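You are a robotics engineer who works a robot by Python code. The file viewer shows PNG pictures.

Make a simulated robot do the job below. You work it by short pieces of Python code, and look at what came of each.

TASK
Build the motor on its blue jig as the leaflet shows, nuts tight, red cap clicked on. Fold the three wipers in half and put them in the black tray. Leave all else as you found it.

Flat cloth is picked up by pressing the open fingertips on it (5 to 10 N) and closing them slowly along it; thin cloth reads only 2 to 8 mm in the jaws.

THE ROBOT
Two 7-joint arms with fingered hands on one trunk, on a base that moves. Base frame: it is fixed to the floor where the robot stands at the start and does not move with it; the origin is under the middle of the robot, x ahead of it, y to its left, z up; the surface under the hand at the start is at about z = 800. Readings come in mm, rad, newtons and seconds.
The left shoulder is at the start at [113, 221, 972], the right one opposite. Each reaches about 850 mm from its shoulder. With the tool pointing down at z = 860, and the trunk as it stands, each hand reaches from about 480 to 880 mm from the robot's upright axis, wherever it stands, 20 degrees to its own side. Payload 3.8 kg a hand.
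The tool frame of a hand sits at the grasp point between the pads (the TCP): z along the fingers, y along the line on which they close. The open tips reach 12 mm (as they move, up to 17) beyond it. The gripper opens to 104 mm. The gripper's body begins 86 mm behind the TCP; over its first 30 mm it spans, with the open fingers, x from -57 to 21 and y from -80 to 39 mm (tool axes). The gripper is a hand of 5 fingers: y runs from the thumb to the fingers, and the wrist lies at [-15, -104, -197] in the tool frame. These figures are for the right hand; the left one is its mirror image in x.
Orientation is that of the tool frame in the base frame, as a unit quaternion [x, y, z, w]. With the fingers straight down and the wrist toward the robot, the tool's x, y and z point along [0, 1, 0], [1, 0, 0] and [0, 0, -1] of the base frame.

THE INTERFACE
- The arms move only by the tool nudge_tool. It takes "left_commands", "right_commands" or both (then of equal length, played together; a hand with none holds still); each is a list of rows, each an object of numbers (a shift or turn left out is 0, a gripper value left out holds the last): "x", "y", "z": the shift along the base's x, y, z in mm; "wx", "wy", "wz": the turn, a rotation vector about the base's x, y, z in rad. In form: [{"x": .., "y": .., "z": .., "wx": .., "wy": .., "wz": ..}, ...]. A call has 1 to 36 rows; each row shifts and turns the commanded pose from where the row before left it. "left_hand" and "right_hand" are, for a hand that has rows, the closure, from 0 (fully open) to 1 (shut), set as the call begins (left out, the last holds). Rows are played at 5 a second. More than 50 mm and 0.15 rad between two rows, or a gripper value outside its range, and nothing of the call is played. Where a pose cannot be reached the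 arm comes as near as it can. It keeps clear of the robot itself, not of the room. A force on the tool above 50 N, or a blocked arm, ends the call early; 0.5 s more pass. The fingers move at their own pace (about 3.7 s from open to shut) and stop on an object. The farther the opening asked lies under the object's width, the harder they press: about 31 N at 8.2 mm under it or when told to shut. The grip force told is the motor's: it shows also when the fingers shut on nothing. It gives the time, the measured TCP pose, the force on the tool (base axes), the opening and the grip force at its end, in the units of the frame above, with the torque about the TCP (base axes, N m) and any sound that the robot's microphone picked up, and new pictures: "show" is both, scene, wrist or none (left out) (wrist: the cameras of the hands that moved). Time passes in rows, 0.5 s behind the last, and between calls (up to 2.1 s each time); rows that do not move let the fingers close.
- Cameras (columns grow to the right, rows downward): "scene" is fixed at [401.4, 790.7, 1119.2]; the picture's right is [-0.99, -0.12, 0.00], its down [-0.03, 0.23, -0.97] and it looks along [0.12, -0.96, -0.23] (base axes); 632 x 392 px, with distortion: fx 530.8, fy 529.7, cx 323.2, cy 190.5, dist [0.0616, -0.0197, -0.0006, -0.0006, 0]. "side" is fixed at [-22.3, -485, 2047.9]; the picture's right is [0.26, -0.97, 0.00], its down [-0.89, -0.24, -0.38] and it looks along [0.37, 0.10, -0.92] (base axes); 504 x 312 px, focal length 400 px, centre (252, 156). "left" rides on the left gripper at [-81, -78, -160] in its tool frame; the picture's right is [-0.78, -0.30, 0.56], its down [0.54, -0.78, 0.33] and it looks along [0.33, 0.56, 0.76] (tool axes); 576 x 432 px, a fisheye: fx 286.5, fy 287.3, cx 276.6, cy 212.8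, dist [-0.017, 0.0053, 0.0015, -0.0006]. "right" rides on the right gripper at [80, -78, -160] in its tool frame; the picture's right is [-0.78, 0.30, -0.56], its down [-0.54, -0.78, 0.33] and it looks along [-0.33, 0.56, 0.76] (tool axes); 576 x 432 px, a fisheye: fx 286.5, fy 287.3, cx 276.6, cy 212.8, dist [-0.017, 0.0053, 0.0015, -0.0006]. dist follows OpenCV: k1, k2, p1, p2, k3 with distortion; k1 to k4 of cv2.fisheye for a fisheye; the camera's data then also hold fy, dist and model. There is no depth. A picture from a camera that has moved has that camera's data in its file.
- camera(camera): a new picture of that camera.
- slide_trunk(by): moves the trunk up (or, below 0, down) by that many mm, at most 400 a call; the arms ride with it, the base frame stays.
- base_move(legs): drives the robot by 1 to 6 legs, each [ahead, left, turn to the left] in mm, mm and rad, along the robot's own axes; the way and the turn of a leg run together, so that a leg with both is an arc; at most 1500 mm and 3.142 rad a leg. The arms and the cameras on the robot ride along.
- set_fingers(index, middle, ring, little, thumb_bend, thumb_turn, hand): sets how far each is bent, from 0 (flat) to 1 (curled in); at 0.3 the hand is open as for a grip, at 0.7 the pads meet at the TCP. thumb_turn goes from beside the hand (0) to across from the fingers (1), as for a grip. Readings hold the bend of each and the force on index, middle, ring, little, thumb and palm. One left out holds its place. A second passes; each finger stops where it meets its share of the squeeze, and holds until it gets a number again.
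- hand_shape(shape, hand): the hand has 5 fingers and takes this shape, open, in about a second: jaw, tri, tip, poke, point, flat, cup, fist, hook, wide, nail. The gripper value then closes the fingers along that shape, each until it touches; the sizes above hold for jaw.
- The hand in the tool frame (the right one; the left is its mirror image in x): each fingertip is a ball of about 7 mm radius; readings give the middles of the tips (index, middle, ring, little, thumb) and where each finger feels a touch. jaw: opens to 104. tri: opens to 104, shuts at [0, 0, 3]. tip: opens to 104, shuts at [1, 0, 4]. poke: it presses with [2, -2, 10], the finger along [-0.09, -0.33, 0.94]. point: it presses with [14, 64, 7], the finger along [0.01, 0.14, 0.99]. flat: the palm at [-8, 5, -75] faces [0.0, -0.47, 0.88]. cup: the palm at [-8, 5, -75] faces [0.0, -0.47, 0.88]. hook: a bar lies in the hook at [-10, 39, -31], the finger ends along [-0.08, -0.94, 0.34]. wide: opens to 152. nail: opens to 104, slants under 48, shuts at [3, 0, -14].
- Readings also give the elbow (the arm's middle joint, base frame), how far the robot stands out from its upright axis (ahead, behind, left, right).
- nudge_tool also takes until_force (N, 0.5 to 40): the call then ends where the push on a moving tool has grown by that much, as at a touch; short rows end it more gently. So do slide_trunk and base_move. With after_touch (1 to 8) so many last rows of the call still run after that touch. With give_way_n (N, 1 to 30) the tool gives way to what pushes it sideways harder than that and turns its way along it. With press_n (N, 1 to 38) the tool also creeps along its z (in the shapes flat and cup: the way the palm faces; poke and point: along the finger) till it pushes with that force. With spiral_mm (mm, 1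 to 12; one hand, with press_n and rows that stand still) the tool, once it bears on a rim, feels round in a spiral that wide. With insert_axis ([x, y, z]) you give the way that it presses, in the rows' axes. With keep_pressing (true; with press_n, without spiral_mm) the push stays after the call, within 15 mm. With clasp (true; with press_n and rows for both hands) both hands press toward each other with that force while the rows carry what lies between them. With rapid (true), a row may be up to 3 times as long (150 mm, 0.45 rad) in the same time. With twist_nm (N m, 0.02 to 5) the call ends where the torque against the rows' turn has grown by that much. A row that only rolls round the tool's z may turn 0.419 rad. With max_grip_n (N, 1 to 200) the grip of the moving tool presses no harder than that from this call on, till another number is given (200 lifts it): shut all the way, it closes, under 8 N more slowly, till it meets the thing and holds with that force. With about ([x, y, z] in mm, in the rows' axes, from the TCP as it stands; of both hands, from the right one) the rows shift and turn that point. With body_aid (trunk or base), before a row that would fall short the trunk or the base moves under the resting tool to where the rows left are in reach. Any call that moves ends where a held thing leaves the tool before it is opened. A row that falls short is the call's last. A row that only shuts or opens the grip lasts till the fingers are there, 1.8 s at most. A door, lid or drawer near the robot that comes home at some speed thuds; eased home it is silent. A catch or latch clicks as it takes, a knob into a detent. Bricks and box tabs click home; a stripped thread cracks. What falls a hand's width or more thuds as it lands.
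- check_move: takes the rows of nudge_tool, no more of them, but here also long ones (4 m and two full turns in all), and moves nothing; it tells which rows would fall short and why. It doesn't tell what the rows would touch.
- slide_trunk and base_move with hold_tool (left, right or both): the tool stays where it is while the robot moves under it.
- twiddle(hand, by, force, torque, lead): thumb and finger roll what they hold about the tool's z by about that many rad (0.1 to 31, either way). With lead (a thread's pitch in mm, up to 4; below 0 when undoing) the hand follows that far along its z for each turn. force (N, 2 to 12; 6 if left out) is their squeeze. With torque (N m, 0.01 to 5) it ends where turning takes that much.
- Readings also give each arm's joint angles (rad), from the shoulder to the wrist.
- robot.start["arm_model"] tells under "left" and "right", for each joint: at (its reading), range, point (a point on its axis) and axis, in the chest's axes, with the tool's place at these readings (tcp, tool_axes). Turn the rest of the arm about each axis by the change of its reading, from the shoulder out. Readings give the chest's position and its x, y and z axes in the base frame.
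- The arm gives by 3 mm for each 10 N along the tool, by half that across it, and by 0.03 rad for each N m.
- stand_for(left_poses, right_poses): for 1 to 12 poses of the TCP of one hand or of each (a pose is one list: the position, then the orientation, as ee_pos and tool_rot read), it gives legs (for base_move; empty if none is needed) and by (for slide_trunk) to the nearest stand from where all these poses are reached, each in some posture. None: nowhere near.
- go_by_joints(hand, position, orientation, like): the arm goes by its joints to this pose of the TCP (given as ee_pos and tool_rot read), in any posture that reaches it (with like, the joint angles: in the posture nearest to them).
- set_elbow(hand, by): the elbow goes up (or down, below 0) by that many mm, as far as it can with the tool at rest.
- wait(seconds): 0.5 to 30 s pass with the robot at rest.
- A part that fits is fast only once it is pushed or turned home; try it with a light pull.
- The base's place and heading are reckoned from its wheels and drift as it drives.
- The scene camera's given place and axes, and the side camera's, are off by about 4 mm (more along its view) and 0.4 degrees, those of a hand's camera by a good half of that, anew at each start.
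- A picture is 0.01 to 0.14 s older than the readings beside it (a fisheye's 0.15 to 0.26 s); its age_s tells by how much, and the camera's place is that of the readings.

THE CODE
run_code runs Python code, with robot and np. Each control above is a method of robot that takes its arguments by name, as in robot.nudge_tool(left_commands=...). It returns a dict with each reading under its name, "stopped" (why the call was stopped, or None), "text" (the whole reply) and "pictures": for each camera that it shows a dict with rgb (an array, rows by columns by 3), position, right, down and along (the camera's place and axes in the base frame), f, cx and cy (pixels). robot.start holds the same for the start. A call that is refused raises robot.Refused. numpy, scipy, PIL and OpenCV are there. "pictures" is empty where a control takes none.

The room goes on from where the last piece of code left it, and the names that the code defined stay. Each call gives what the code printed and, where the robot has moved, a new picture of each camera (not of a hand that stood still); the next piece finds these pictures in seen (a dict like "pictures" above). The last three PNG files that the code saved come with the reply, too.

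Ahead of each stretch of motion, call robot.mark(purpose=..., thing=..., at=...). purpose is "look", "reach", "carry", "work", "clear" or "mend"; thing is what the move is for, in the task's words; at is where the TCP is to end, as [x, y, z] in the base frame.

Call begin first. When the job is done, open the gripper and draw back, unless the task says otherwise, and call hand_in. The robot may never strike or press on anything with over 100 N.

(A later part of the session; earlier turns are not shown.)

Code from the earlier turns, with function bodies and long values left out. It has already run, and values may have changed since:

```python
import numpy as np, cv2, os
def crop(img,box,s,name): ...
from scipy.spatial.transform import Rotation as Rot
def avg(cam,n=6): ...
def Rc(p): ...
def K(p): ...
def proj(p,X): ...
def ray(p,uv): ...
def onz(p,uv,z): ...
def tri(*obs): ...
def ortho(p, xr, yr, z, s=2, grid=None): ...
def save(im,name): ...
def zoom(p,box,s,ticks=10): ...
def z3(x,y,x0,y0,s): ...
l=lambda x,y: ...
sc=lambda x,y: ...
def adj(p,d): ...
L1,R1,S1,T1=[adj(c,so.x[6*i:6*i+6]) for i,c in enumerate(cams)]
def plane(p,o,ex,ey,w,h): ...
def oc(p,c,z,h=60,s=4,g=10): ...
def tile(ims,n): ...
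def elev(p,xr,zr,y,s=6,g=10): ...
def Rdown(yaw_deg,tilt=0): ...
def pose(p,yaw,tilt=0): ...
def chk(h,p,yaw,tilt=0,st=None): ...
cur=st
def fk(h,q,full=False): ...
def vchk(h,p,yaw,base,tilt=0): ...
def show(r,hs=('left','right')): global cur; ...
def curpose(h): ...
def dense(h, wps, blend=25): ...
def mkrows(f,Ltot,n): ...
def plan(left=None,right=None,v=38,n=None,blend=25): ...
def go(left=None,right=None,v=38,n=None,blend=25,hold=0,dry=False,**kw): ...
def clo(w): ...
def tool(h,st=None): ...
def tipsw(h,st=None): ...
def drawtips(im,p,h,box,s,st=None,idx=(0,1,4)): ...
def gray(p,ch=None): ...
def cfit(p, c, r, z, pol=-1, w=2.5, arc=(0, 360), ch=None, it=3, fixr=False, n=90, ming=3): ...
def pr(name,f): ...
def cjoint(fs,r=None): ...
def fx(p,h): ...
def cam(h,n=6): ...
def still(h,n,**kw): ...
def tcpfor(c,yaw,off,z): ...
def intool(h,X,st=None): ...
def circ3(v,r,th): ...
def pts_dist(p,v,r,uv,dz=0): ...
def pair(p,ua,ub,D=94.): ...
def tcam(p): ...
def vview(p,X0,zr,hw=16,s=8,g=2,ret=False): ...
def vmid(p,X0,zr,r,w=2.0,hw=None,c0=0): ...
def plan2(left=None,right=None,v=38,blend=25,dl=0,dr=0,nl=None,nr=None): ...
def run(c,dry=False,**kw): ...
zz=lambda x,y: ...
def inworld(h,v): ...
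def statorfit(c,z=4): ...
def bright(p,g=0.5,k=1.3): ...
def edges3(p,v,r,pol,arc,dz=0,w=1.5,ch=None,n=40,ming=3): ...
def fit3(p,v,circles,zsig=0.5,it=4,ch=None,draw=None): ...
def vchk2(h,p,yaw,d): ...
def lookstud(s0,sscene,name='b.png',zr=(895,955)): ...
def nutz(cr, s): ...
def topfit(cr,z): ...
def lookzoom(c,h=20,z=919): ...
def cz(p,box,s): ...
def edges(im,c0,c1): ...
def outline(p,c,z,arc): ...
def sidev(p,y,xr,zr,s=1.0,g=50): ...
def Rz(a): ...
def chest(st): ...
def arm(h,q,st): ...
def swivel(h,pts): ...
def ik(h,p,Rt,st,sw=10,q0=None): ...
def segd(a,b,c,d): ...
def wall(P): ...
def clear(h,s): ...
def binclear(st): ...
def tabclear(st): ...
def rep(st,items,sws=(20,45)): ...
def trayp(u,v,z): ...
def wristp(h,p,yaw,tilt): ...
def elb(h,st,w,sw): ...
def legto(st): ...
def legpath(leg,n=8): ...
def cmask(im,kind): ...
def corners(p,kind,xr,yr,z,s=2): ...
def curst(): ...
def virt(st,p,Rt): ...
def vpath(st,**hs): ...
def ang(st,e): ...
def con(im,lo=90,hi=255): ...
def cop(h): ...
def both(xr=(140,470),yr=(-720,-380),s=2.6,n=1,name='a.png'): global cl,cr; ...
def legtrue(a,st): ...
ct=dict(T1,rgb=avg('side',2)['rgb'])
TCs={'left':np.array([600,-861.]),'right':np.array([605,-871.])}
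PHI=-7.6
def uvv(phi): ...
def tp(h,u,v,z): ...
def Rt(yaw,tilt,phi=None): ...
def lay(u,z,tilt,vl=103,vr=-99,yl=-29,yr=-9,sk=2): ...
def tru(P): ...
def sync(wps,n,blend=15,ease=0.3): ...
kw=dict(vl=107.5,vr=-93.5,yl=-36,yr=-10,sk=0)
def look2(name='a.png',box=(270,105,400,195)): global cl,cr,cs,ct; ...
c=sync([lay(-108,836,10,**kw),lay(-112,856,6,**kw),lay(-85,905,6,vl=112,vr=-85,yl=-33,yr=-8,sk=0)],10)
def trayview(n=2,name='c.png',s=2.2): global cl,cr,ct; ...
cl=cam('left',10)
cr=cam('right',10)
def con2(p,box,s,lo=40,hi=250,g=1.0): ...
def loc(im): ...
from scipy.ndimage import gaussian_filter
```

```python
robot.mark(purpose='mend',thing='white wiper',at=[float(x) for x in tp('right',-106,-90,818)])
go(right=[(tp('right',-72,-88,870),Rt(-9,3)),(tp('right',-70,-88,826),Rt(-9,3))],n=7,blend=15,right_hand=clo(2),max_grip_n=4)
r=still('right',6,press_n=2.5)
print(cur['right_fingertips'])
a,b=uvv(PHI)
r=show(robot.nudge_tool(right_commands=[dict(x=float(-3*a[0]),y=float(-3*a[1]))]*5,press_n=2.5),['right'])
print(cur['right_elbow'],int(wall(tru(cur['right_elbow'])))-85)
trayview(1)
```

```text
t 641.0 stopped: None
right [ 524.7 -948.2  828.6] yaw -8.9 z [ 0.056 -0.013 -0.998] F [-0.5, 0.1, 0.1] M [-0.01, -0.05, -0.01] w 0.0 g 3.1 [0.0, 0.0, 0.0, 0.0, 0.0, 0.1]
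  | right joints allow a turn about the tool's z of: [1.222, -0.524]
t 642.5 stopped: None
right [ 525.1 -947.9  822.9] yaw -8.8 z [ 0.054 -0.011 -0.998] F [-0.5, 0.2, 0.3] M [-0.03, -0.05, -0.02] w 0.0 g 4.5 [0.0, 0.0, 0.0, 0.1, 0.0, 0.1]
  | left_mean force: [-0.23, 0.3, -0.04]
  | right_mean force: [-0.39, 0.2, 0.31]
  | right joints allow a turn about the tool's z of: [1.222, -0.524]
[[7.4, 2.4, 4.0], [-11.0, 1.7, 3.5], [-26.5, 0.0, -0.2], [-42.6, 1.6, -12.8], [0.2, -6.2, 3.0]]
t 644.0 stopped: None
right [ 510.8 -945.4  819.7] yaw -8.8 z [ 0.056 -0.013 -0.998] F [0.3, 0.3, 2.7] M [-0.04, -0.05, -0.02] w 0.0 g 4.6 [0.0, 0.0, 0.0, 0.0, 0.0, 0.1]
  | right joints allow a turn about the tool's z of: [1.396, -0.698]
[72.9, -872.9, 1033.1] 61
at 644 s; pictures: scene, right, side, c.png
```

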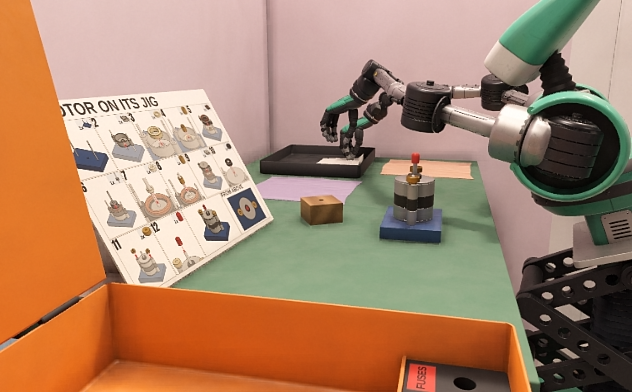

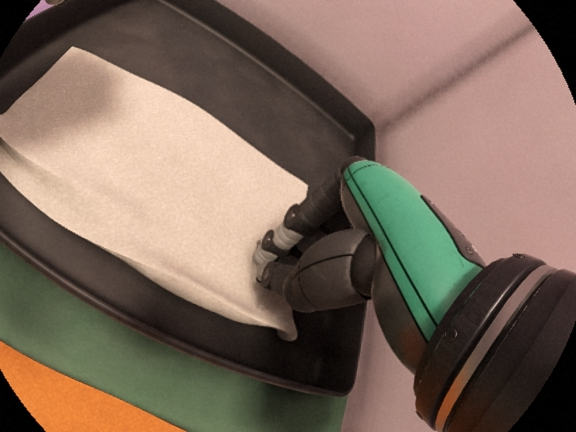

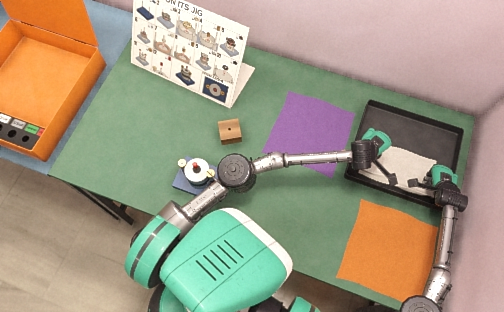

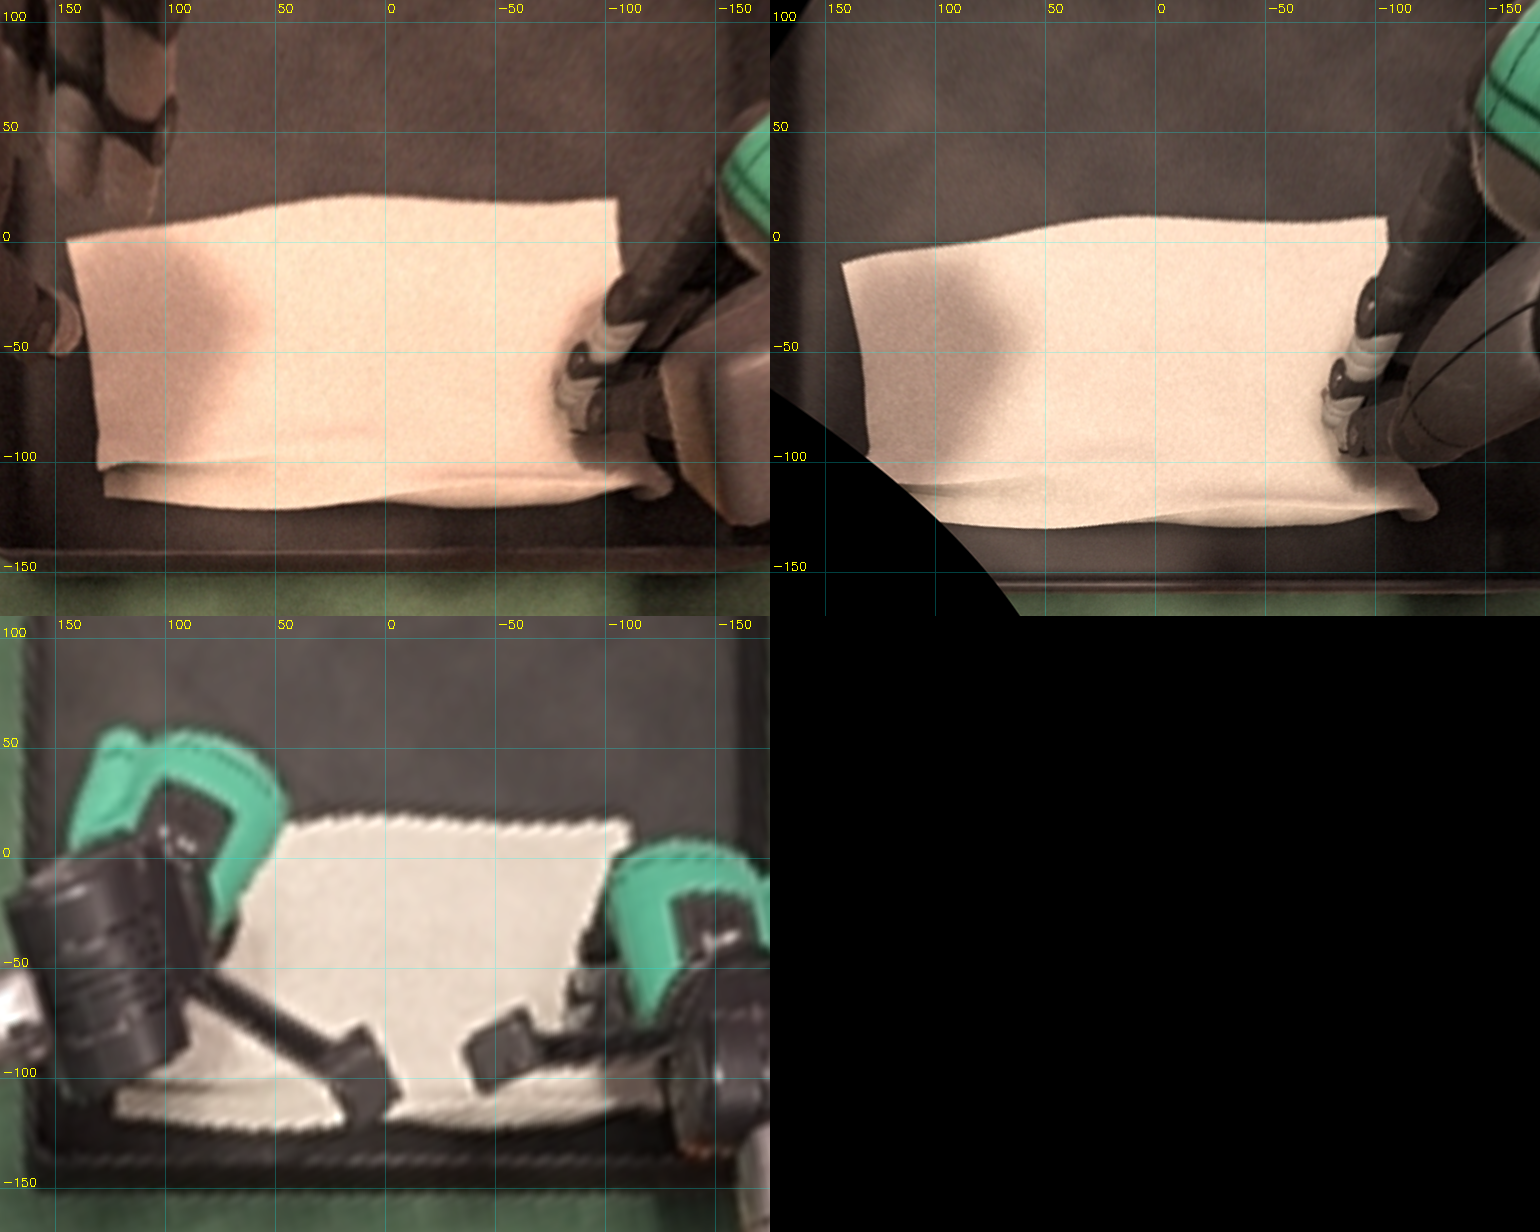

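```python
cl=cam('left',6); cr=cam('right',6); cs=dict(S1,rgb=avg('scene',8)['rgb'])
def mark(p,X,box,s):
    im=con2(p,box,s,g=0.8,lo=20)
    for x in X:
        u=proj(p,x)[0]; cv2.circle(im,(int((u[0]-box[0]+.5)*s),int((u[1]-box[1]+.5)*s)),4,(0,255,0),1)
    return im
save(np.hstack([mark(cl,[tp('left',-10,-122,807),tp('left',-10,-106,807),tp('left',-24,-122,807)],(355,50,495,190),6),mark(cr,[tp('right',-18,-122,807),tp('right',-32,-122,807)],(220,170,360,310),6)]),'a.png')
save(zoom(cs,(310,140,375,175),16),'b.png')
```

```text
at 644 s; pictures: a.png, b.png
```

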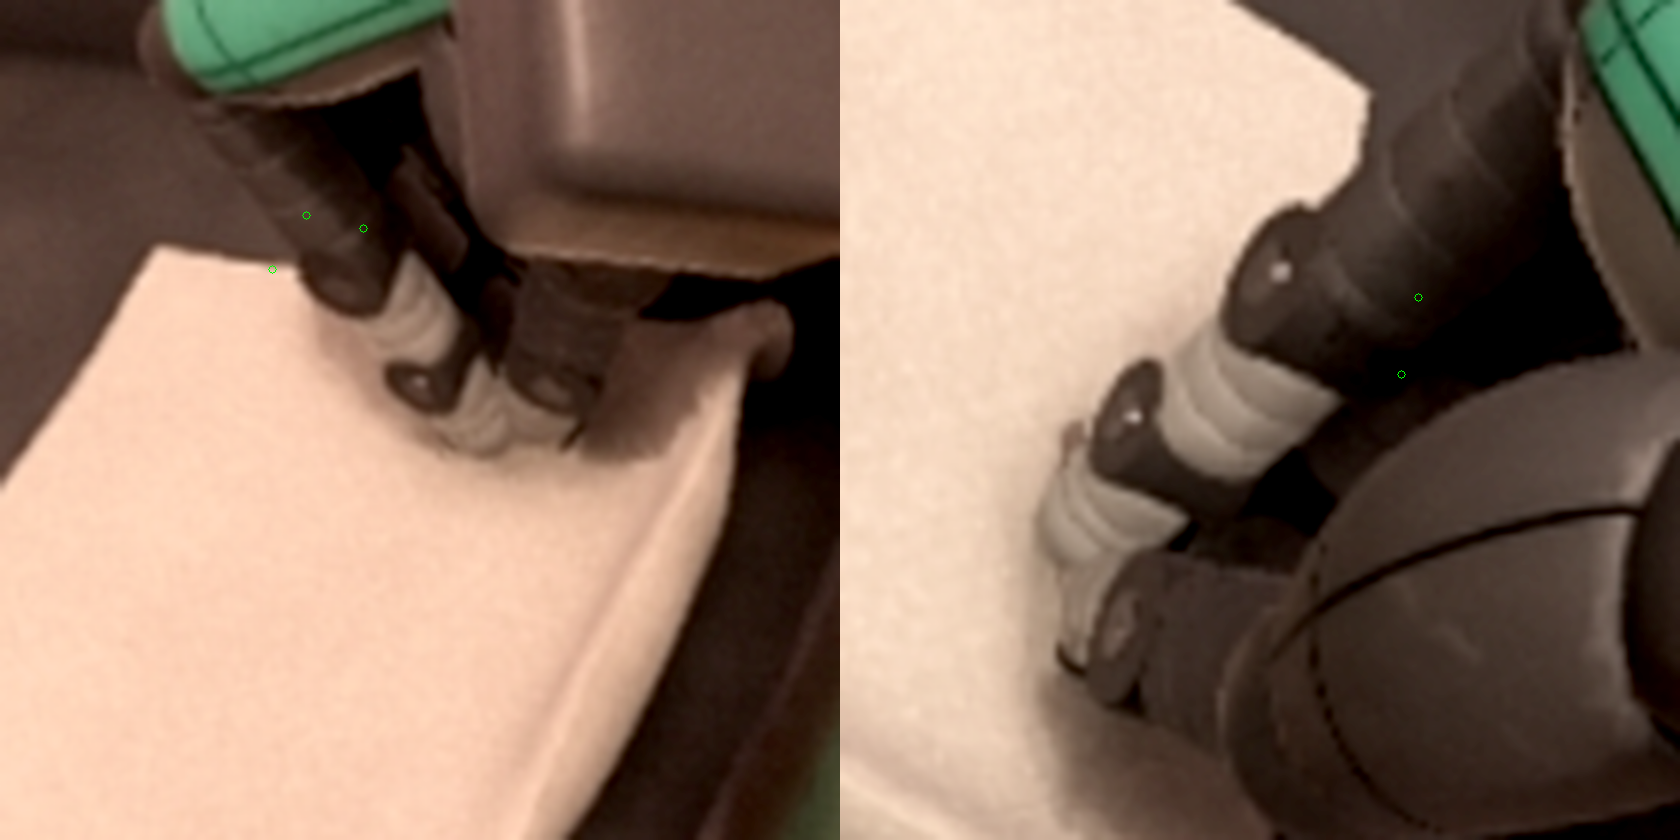

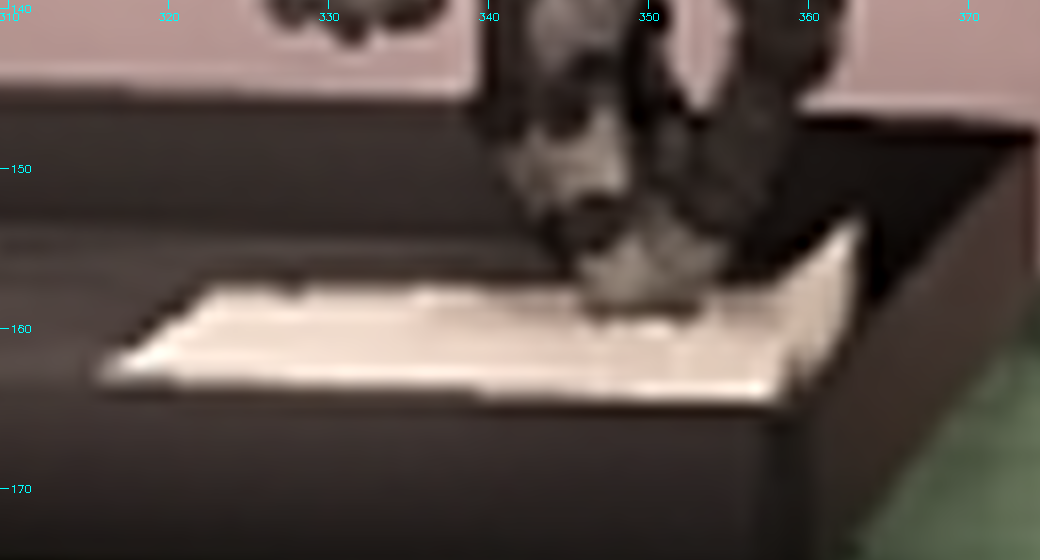

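```python
def Rr(yaw,tilt,roll):
    a,b=uvv(PHI); return Rot.from_rotvec(-np.radians(roll)*np.r_[a,0])*Rt(yaw,tilt)
Rp=Rr(-20,15,10); print(Rp.as_matrix().round(2),Rp.apply([-15,-104,-197]).round())
for u in (-48,-4):
    s=ik('right',tp('right',u,-120,818),Rp,curst(),20); print(s['err'],s['d'],s['pts'][3].round(),int(wall(tru(s['pts'][3])))-85,int(wall(tru(s['pts'][5])))-60,s['q'].round(2))
robot.mark(purpose='mend',thing='white wiper',at=[float(x) for x in tp('right',-48,-120,818)])
p0=tool('right')[0]
go(right=[(p0+[0,0,30],None),(tp('right',-85,-112,875),Rp)],n=8,blend=12)
show(robot.hand_shape(shape='poke',hand='right'),['right'])
print(cur['right_fingertips'],cur['right_elbow'],int(wall(tru(cur['right_elbow'])))-85)
trayview(3)
```

```text
[[ 0.33  0.91  0.23]
 [ 0.94 -0.29 -0.2 ]
 [-0.11  0.29 -0.95]] [-146.   56.  159.]
3.6385658962370584e-12 545.9364737503016 [  74. -873. 1026.] 61 70 [-0.85  2.27  1.03  1.2   1.33 -0.55  0.54]
4.1642474461034985e-13 585.2592188857974 [ 123. -846. 1011.] 93 69 [-0.97  2.44  1.12  0.89  1.52 -0.55  0.33]
t 646.0 stopped: None
right [ 505.7 -971.   875.5] yaw -17.4 z [ 0.23  -0.197 -0.953] F [0.1, 0.8, 0.1] M [-0.08, 0.04, -0.09] w 0.0 g 2.7 [0.0, 0.0, 0.0, 0.0, 0.0, 0.1]
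  | right joints allow a turn about the tool's z of: [1.396, -1.222]
t 647.6 stopped: None
right [ 505.6 -971.1  876. ] yaw -17.4 z [ 0.23  -0.197 -0.953] F [-0.3, 0.6, 0.0] M [-0.07, -0.02, -0.06] w 0.0 g 0.0 [0.1, 0.0, 0.1, 0.1, 0.0, 0.0]
[[2.0, 6.5, 4.8], [-8.3, -3.8, -42.9], [-24.9, -7.3, -49.0], [-37.9, -8.9, -55.5], [10.0, -0.3, -37.8]] [31.8, -882.1, 1058.1] 47
at 648 s; pictures: scene, right, side, c.png
```

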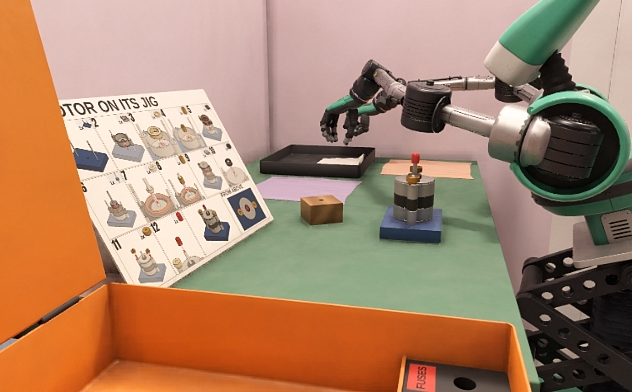

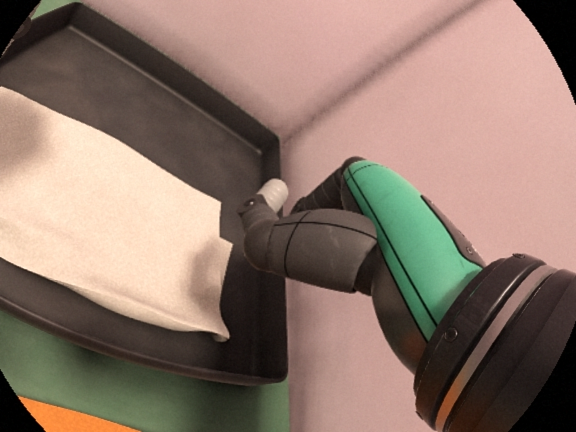

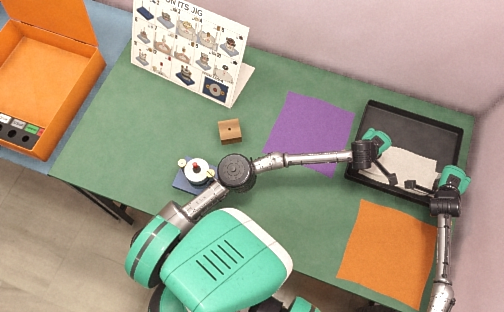

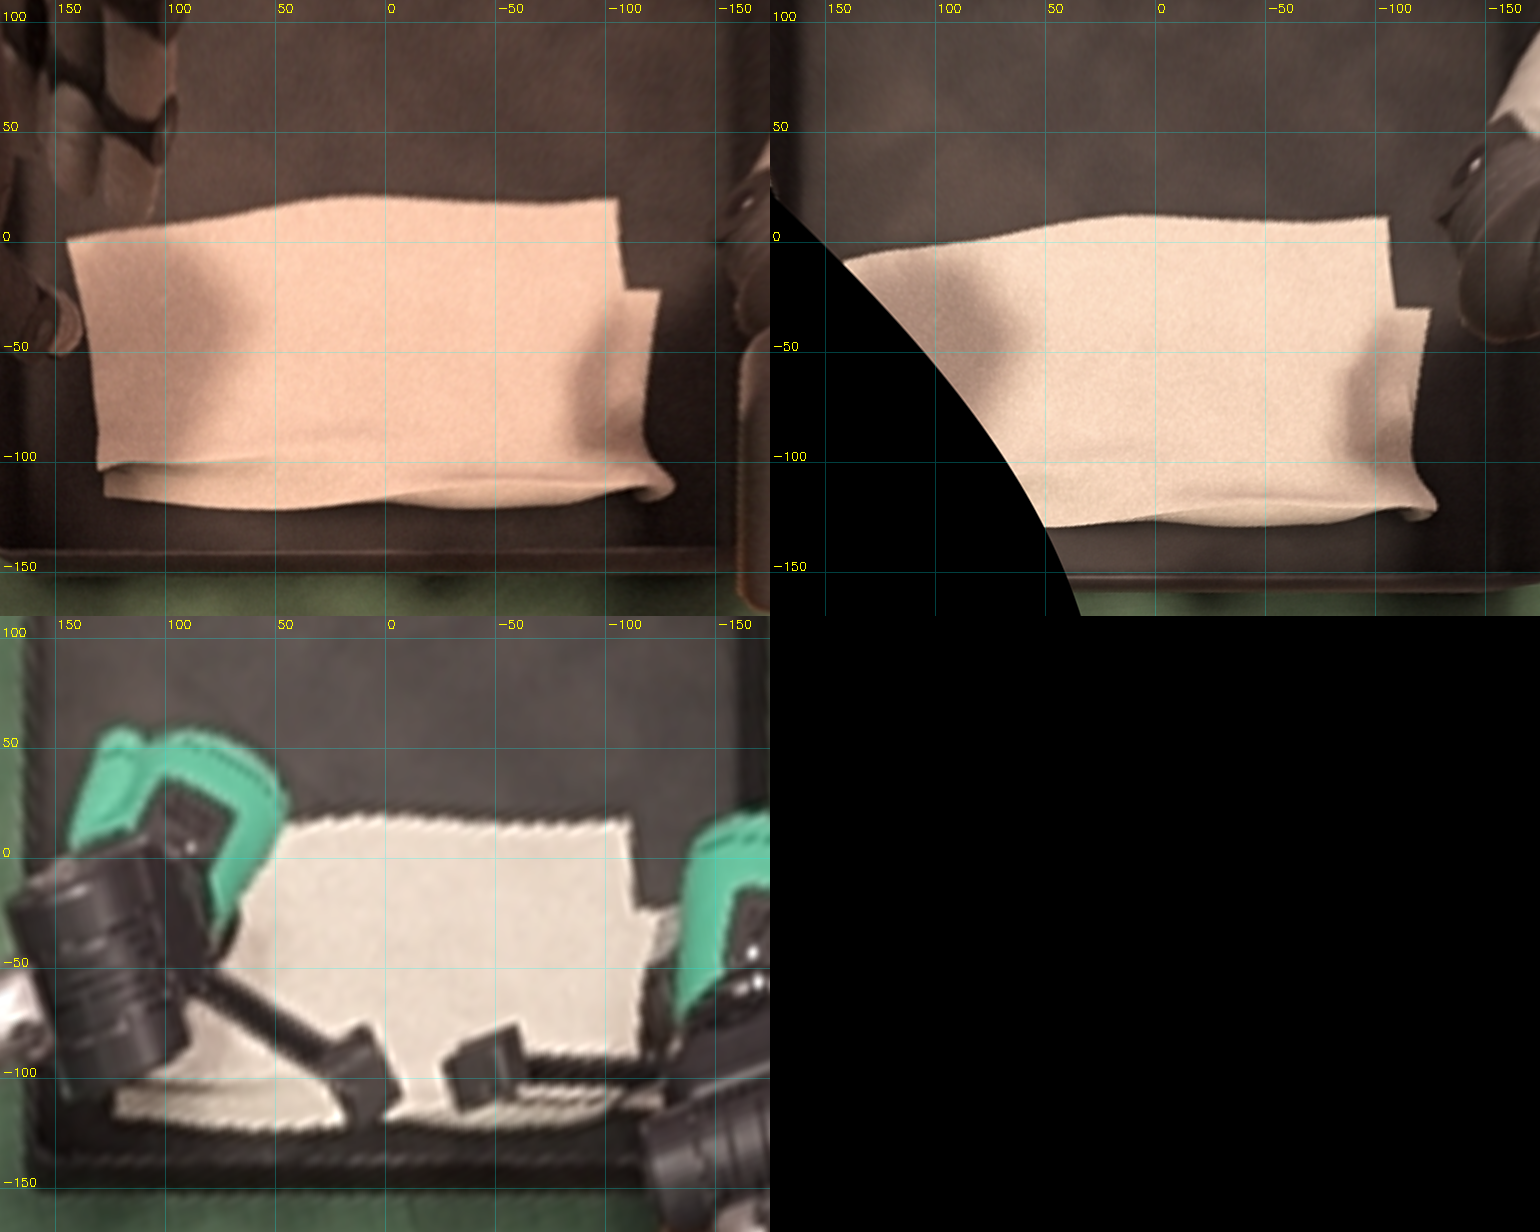

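```python
save(con2(cr,(185,190,265,350),7,lo=20,g=1.3),'b.png')
go(right=[(tp('right',-50,-117.5,850),None),(tp('right',-46,-117.5,822),None)],n=6,blend=10,until_force=2)
r=still('right',7,press_n=2.5)
print(cur['right_fingertips'][0],(lambda X:((X[:2]-TCs['right'])@np.array(uvv(PHI)).T,X[2]))(tipsw('right')[0]))
trayview(1)
```

```text
t 650.9 stopped: None
right [ 543.9 -981.7  823.8] yaw -17.3 z [ 0.23  -0.2   -0.953] F [-0.1, 0.4, 0.3] M [-0.04, 0.02, -0.04] w 0.0 g 0.1 [0.1, 0.0, 0.0, 0.0, 0.1, 0.0]
  | right joints allow a turn about the tool's z of: [1.222, 0.0]
t 652.5 stopped: None
right [ 542.9 -983.1  818.2] yaw -17.3 z [ 0.231 -0.198 -0.952] F [0.2, 0.3, 1.3] M [-0.02, 0.03, -0.02] w 0.0 g 0.1 [0.0, 0.0, 0.1, 0.1, 0.1, 0.0]
  | left_mean force: [-0.26, 0.21, -0.05]
  | right_mean force: [-0.14, 0.3, 0.33]
  | right joints allow a turn about the tool's z of: [1.222, 0.0]
[2.2, 1.0, 3.1] (array([ -44.54985091, -117.86458665]), np.float64(815.2741504919861))
at 653 s; pictures: scene, right, side, b.png, c.png
```

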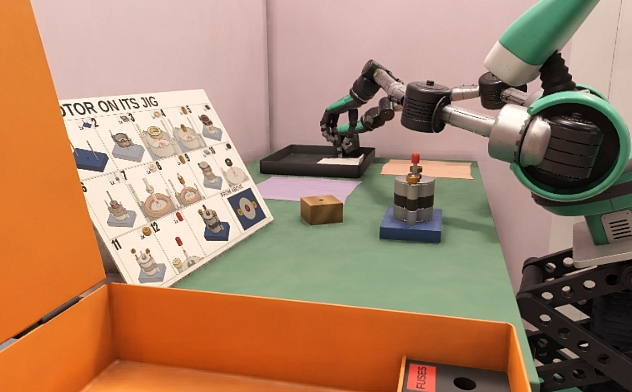

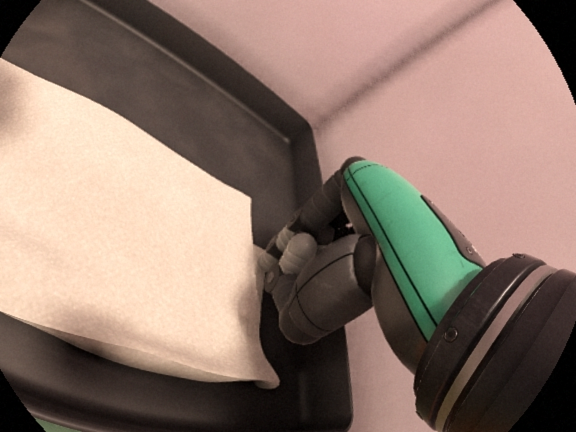

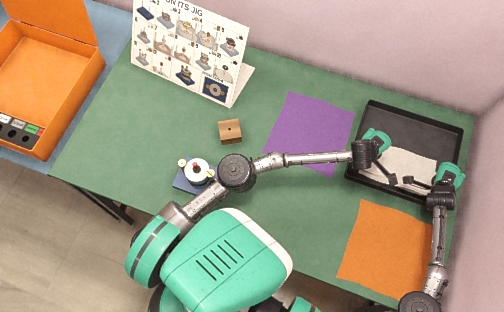

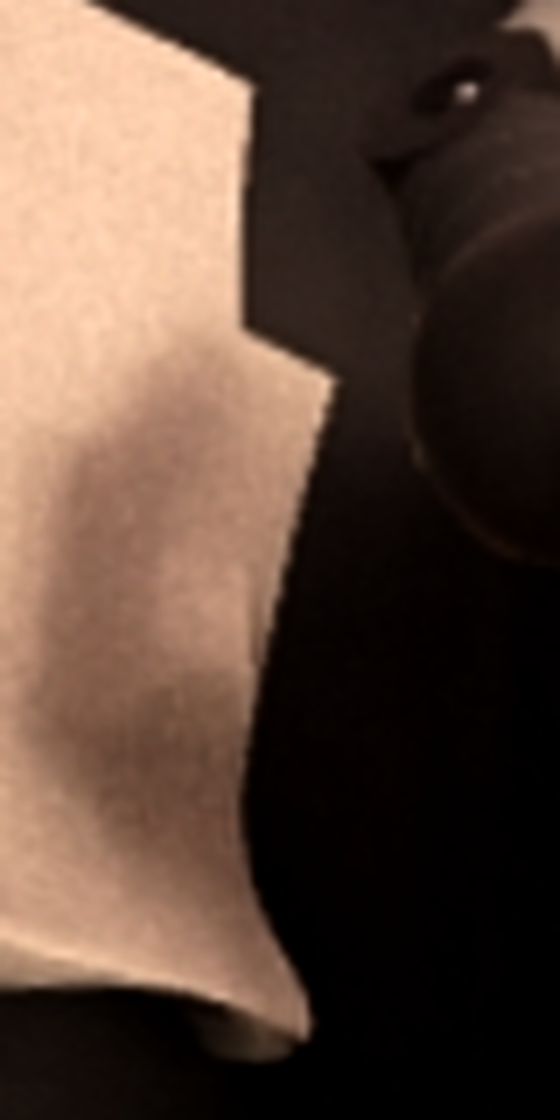

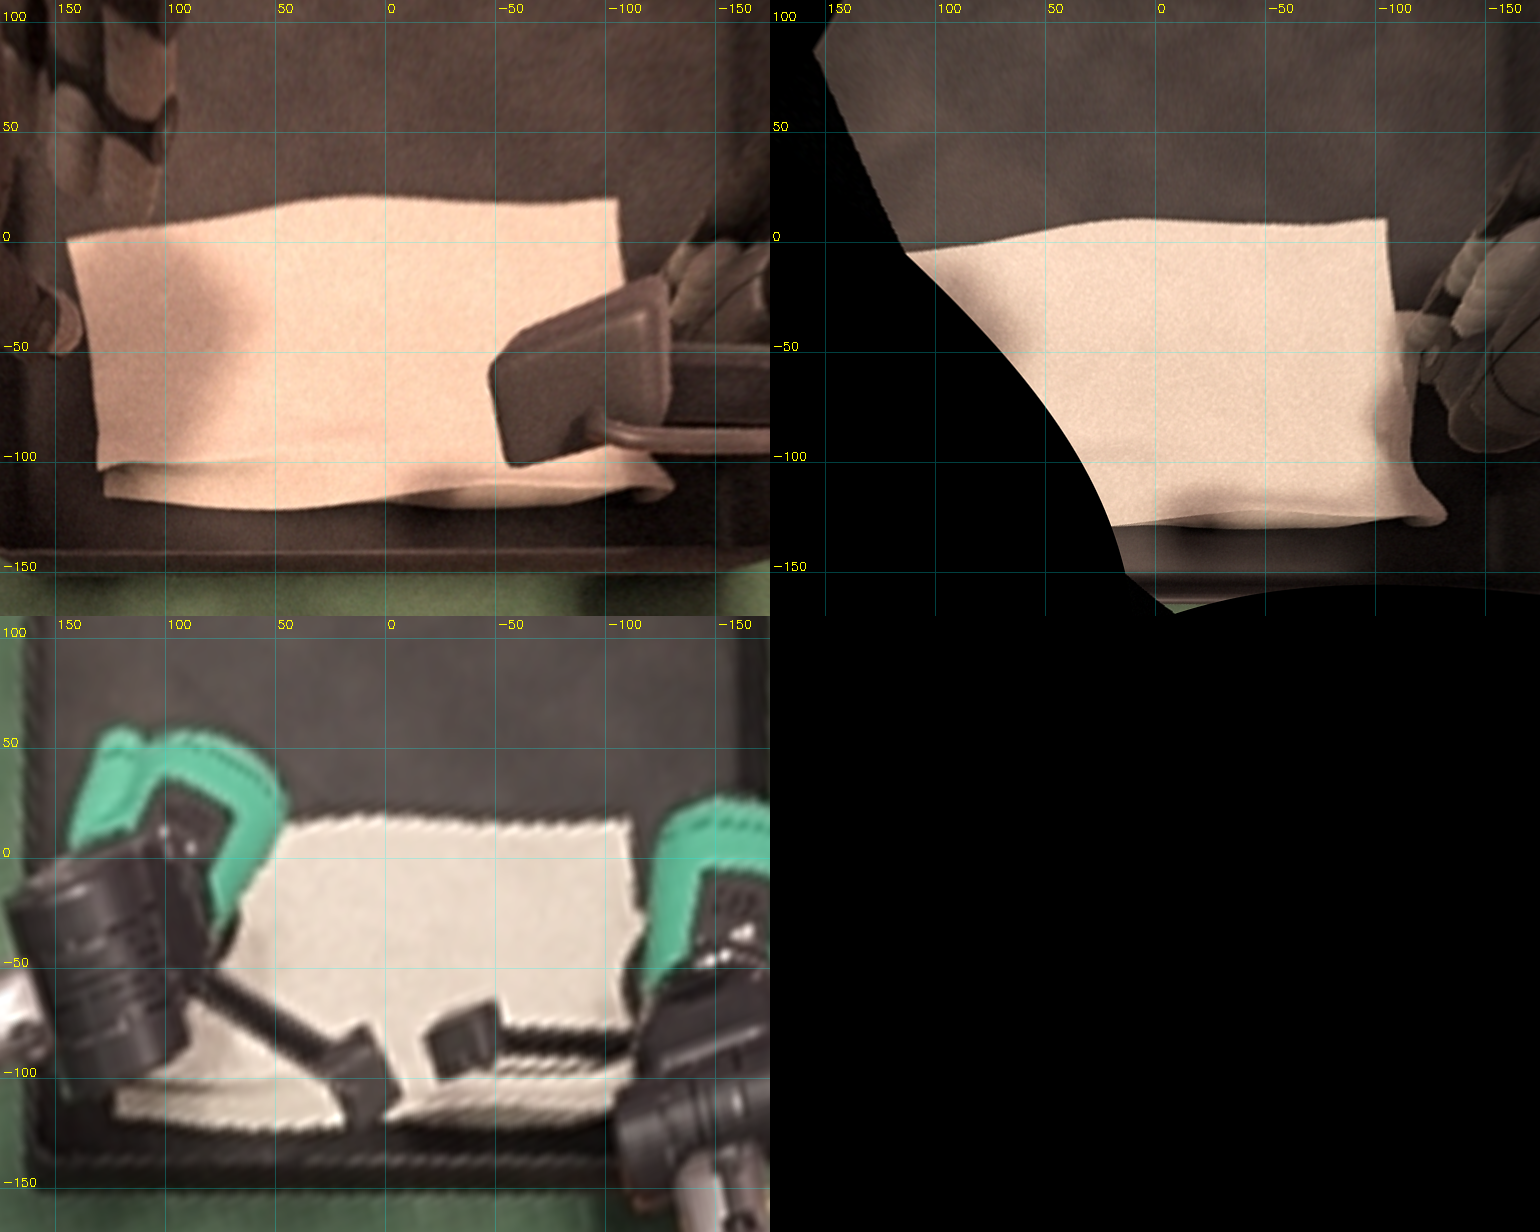

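```python
a,b=uvv(PHI)
r=show(robot.nudge_tool(right_commands=[{'x':0}]*2+[dict(x=float(3*a[0]),y=float(3*a[1]))]*7,press_n=2.5),['right'])
print(cur['right_fingertips'][0],(lambda X:((X[:2]-TCs['right'])@np.array(uvv(PHI)).T,X[2]))(tipsw('right')[0]))
trayview(2)
save(con2(cr,(200,190,320,400),5,lo=20,g=0.9),'b.png')
```

```text
t 654.7 stopped: None
right [ 563.9 -985.2  818.1] yaw -17.3 z [ 0.23  -0.2   -0.953] F [-0.8, 0.5, 2.9] M [-0.01, -0.02, -0.01] w 0.0 g 0.1 [0.0, 0.0, 0.0, 0.1, 0.0, 0.1]
  | right joints allow a turn about the tool's z of: [0.873, 0.0]
[2.2, 1.0, 3.1] (array([ -23.46034704, -117.1733871 ]), np.float64(815.1690431525325))
at 655 s; pictures: scene, right, side, c.png, b.png
```

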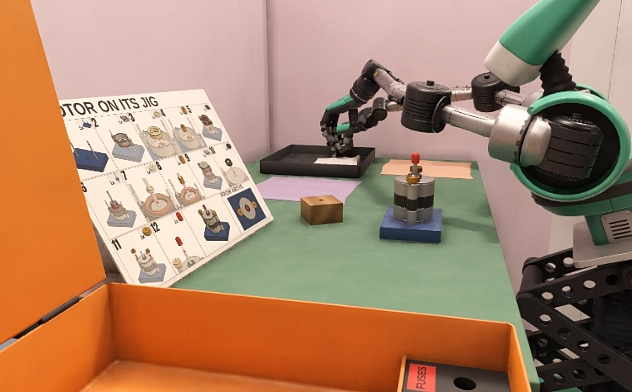

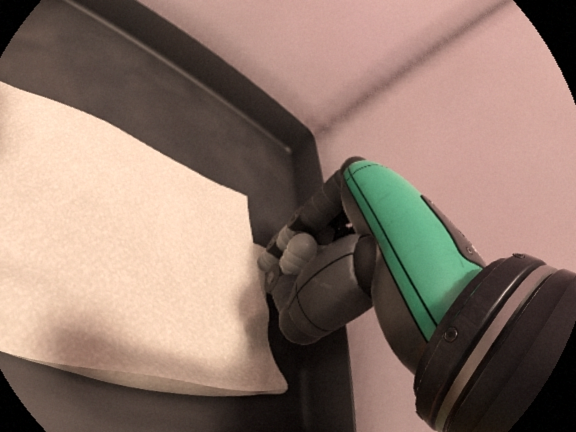

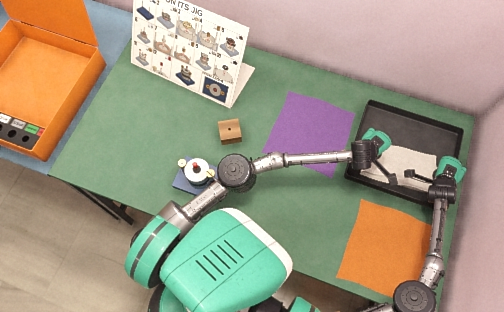

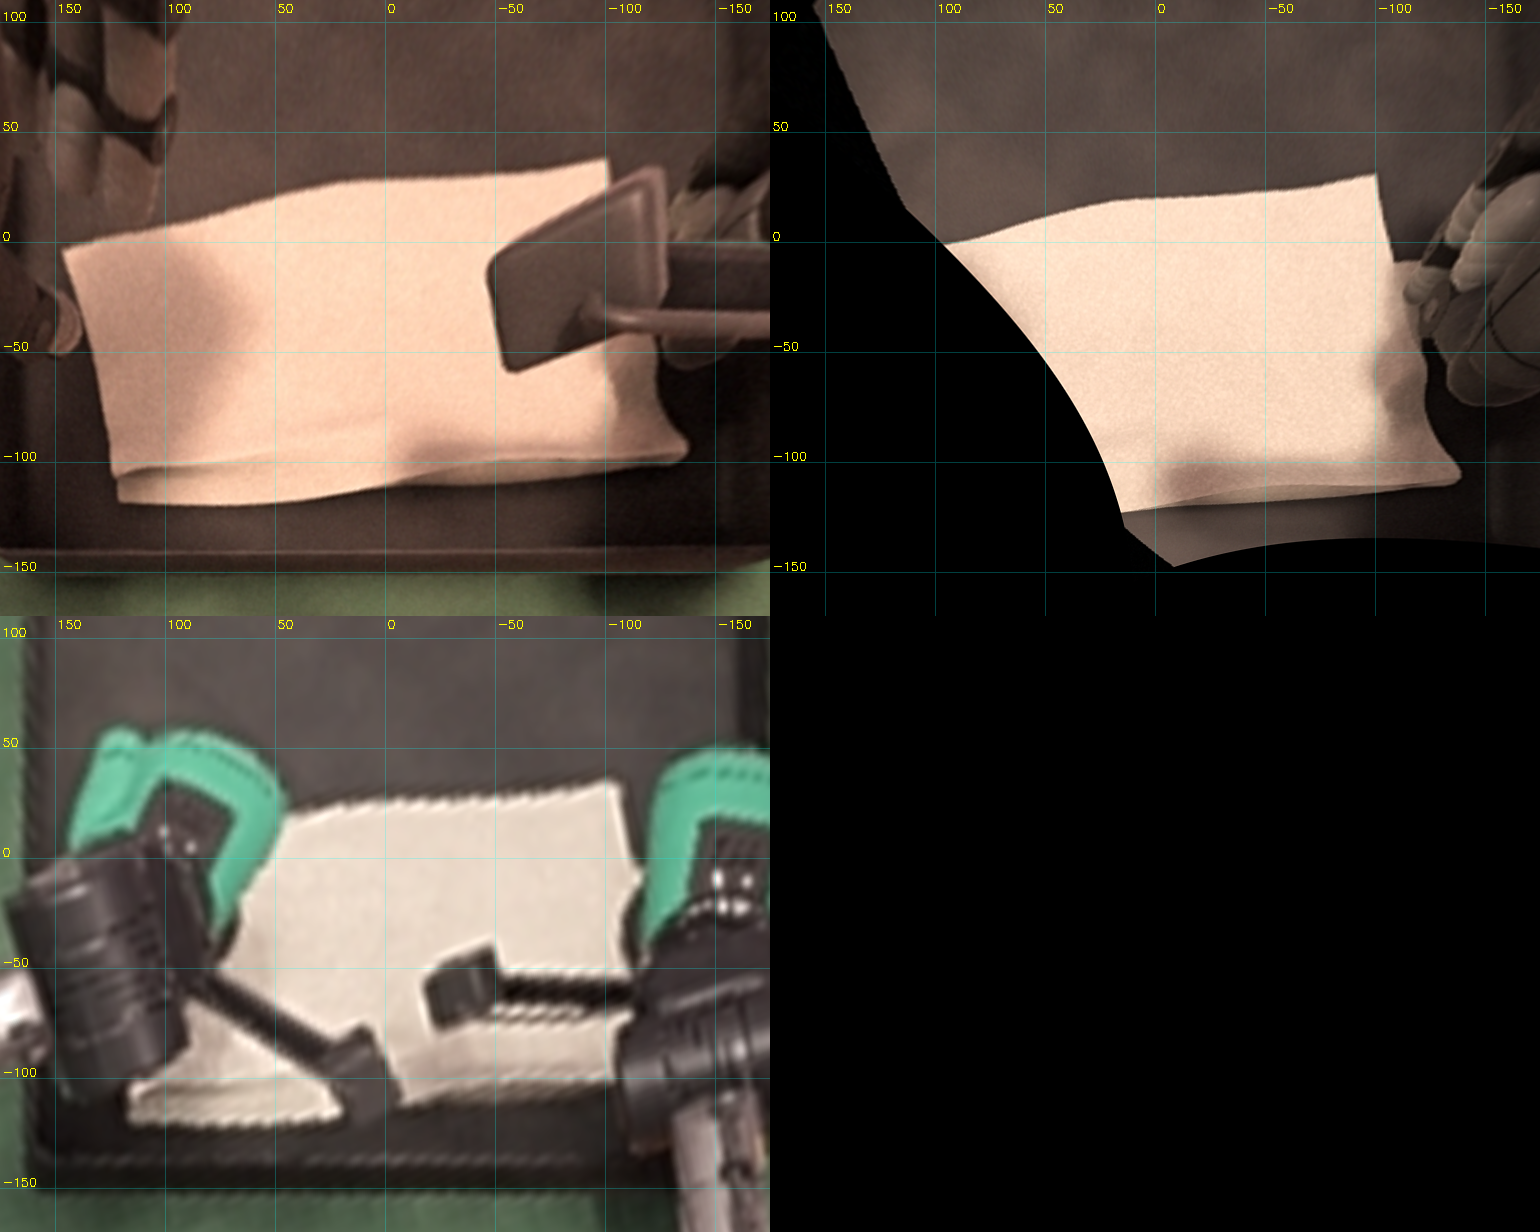

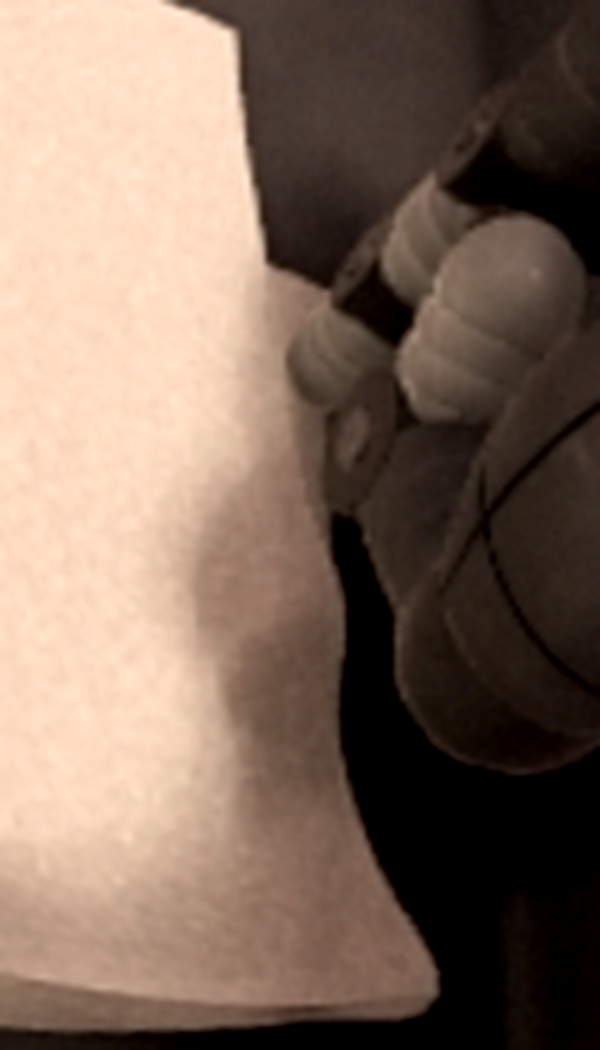

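```python
def Rroll(yaw,roll,tilt=0): return Rdown(yaw,tilt)*Rot.from_euler('y',roll,degrees=True)
Rq=Rroll(-11.6,-8); print(Rq.as_matrix().round(2),Rq.apply([-15,-104,-197]).round())
if Rq.as_matrix()[1,2]>0: Rq=Rroll(-11.6,8); print(Rq.as_matrix().round(2),Rq.apply([-15,-104,-197]).round())
for u,z in ((-45,818),(-66,818),(-50,865)):
    s=ik('right',tp('right',u,-115,z),Rq,curst(),15); print(s['err'],s['d'],s['pts'][3].round(),int(wall(tru(s['pts'][3])))-85,int(wall(tru(s['pts'][5])))-60,s['q'].round(2))
p0=tool('right')[0]
robot.mark(purpose='mend',thing='white wiper',at=[float(x) for x in tp('right',-45,-115,818)])
go(right=[(p0+[-2,1,22],None),(tp('right',-62,-112,866),Rq)],n=7,blend=10)
show(robot.hand_shape(shape='tip',hand='right'),['right'])
trayview(3)
```

```text
[[ 0.2   0.98 -0.03]
 [ 0.97 -0.2  -0.14]
 [-0.14  0.   -0.99]] [-99.  33. 197.]
2.048093025707337e-13 599.4219636369784 [ 135. -836. 1014.] 105 58 [-0.98  2.5   1.23  0.74  1.74 -0.9  -0.06]
1.172046482378405e-12 580.727479330607 [ 107. -855. 1022.] 83 58 [-0.93  2.39  1.19  0.93  1.68 -0.89  0.03]
6.131764639866113e-13 600.4736141987223 [ 132. -833. 1036.] 108 58 [-0.89  2.5   1.2   0.73  1.78 -0.98 -0.08]
t 656.8 stopped: None
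right [ 528.6 -973.9  866.9] yaw -11.8 z [-0.027 -0.135 -0.991] F [0.0, 0.3, 0.0] M [-0.04, -0.01, -0.03] w 0.0 g 0.0 [0.0, 0.0, 0.0, 0.1, 0.0, 0.0]
  | right joints allow a turn about the tool's z of: [0.873, -0.349]
t 657.7 stopped: None
right [ 528.9 -974.4  867. ] yaw -11.8 z [-0.027 -0.135 -0.991] F [-0.1, 0.2, 0.0] M [-0.03, -0.02, -0.02] w 97.1 g 0.1 [0.0, 0.0, 0.0, 0.1, 0.1, 0.0]
at 658 s; pictures: scene, right, side, c.png
```

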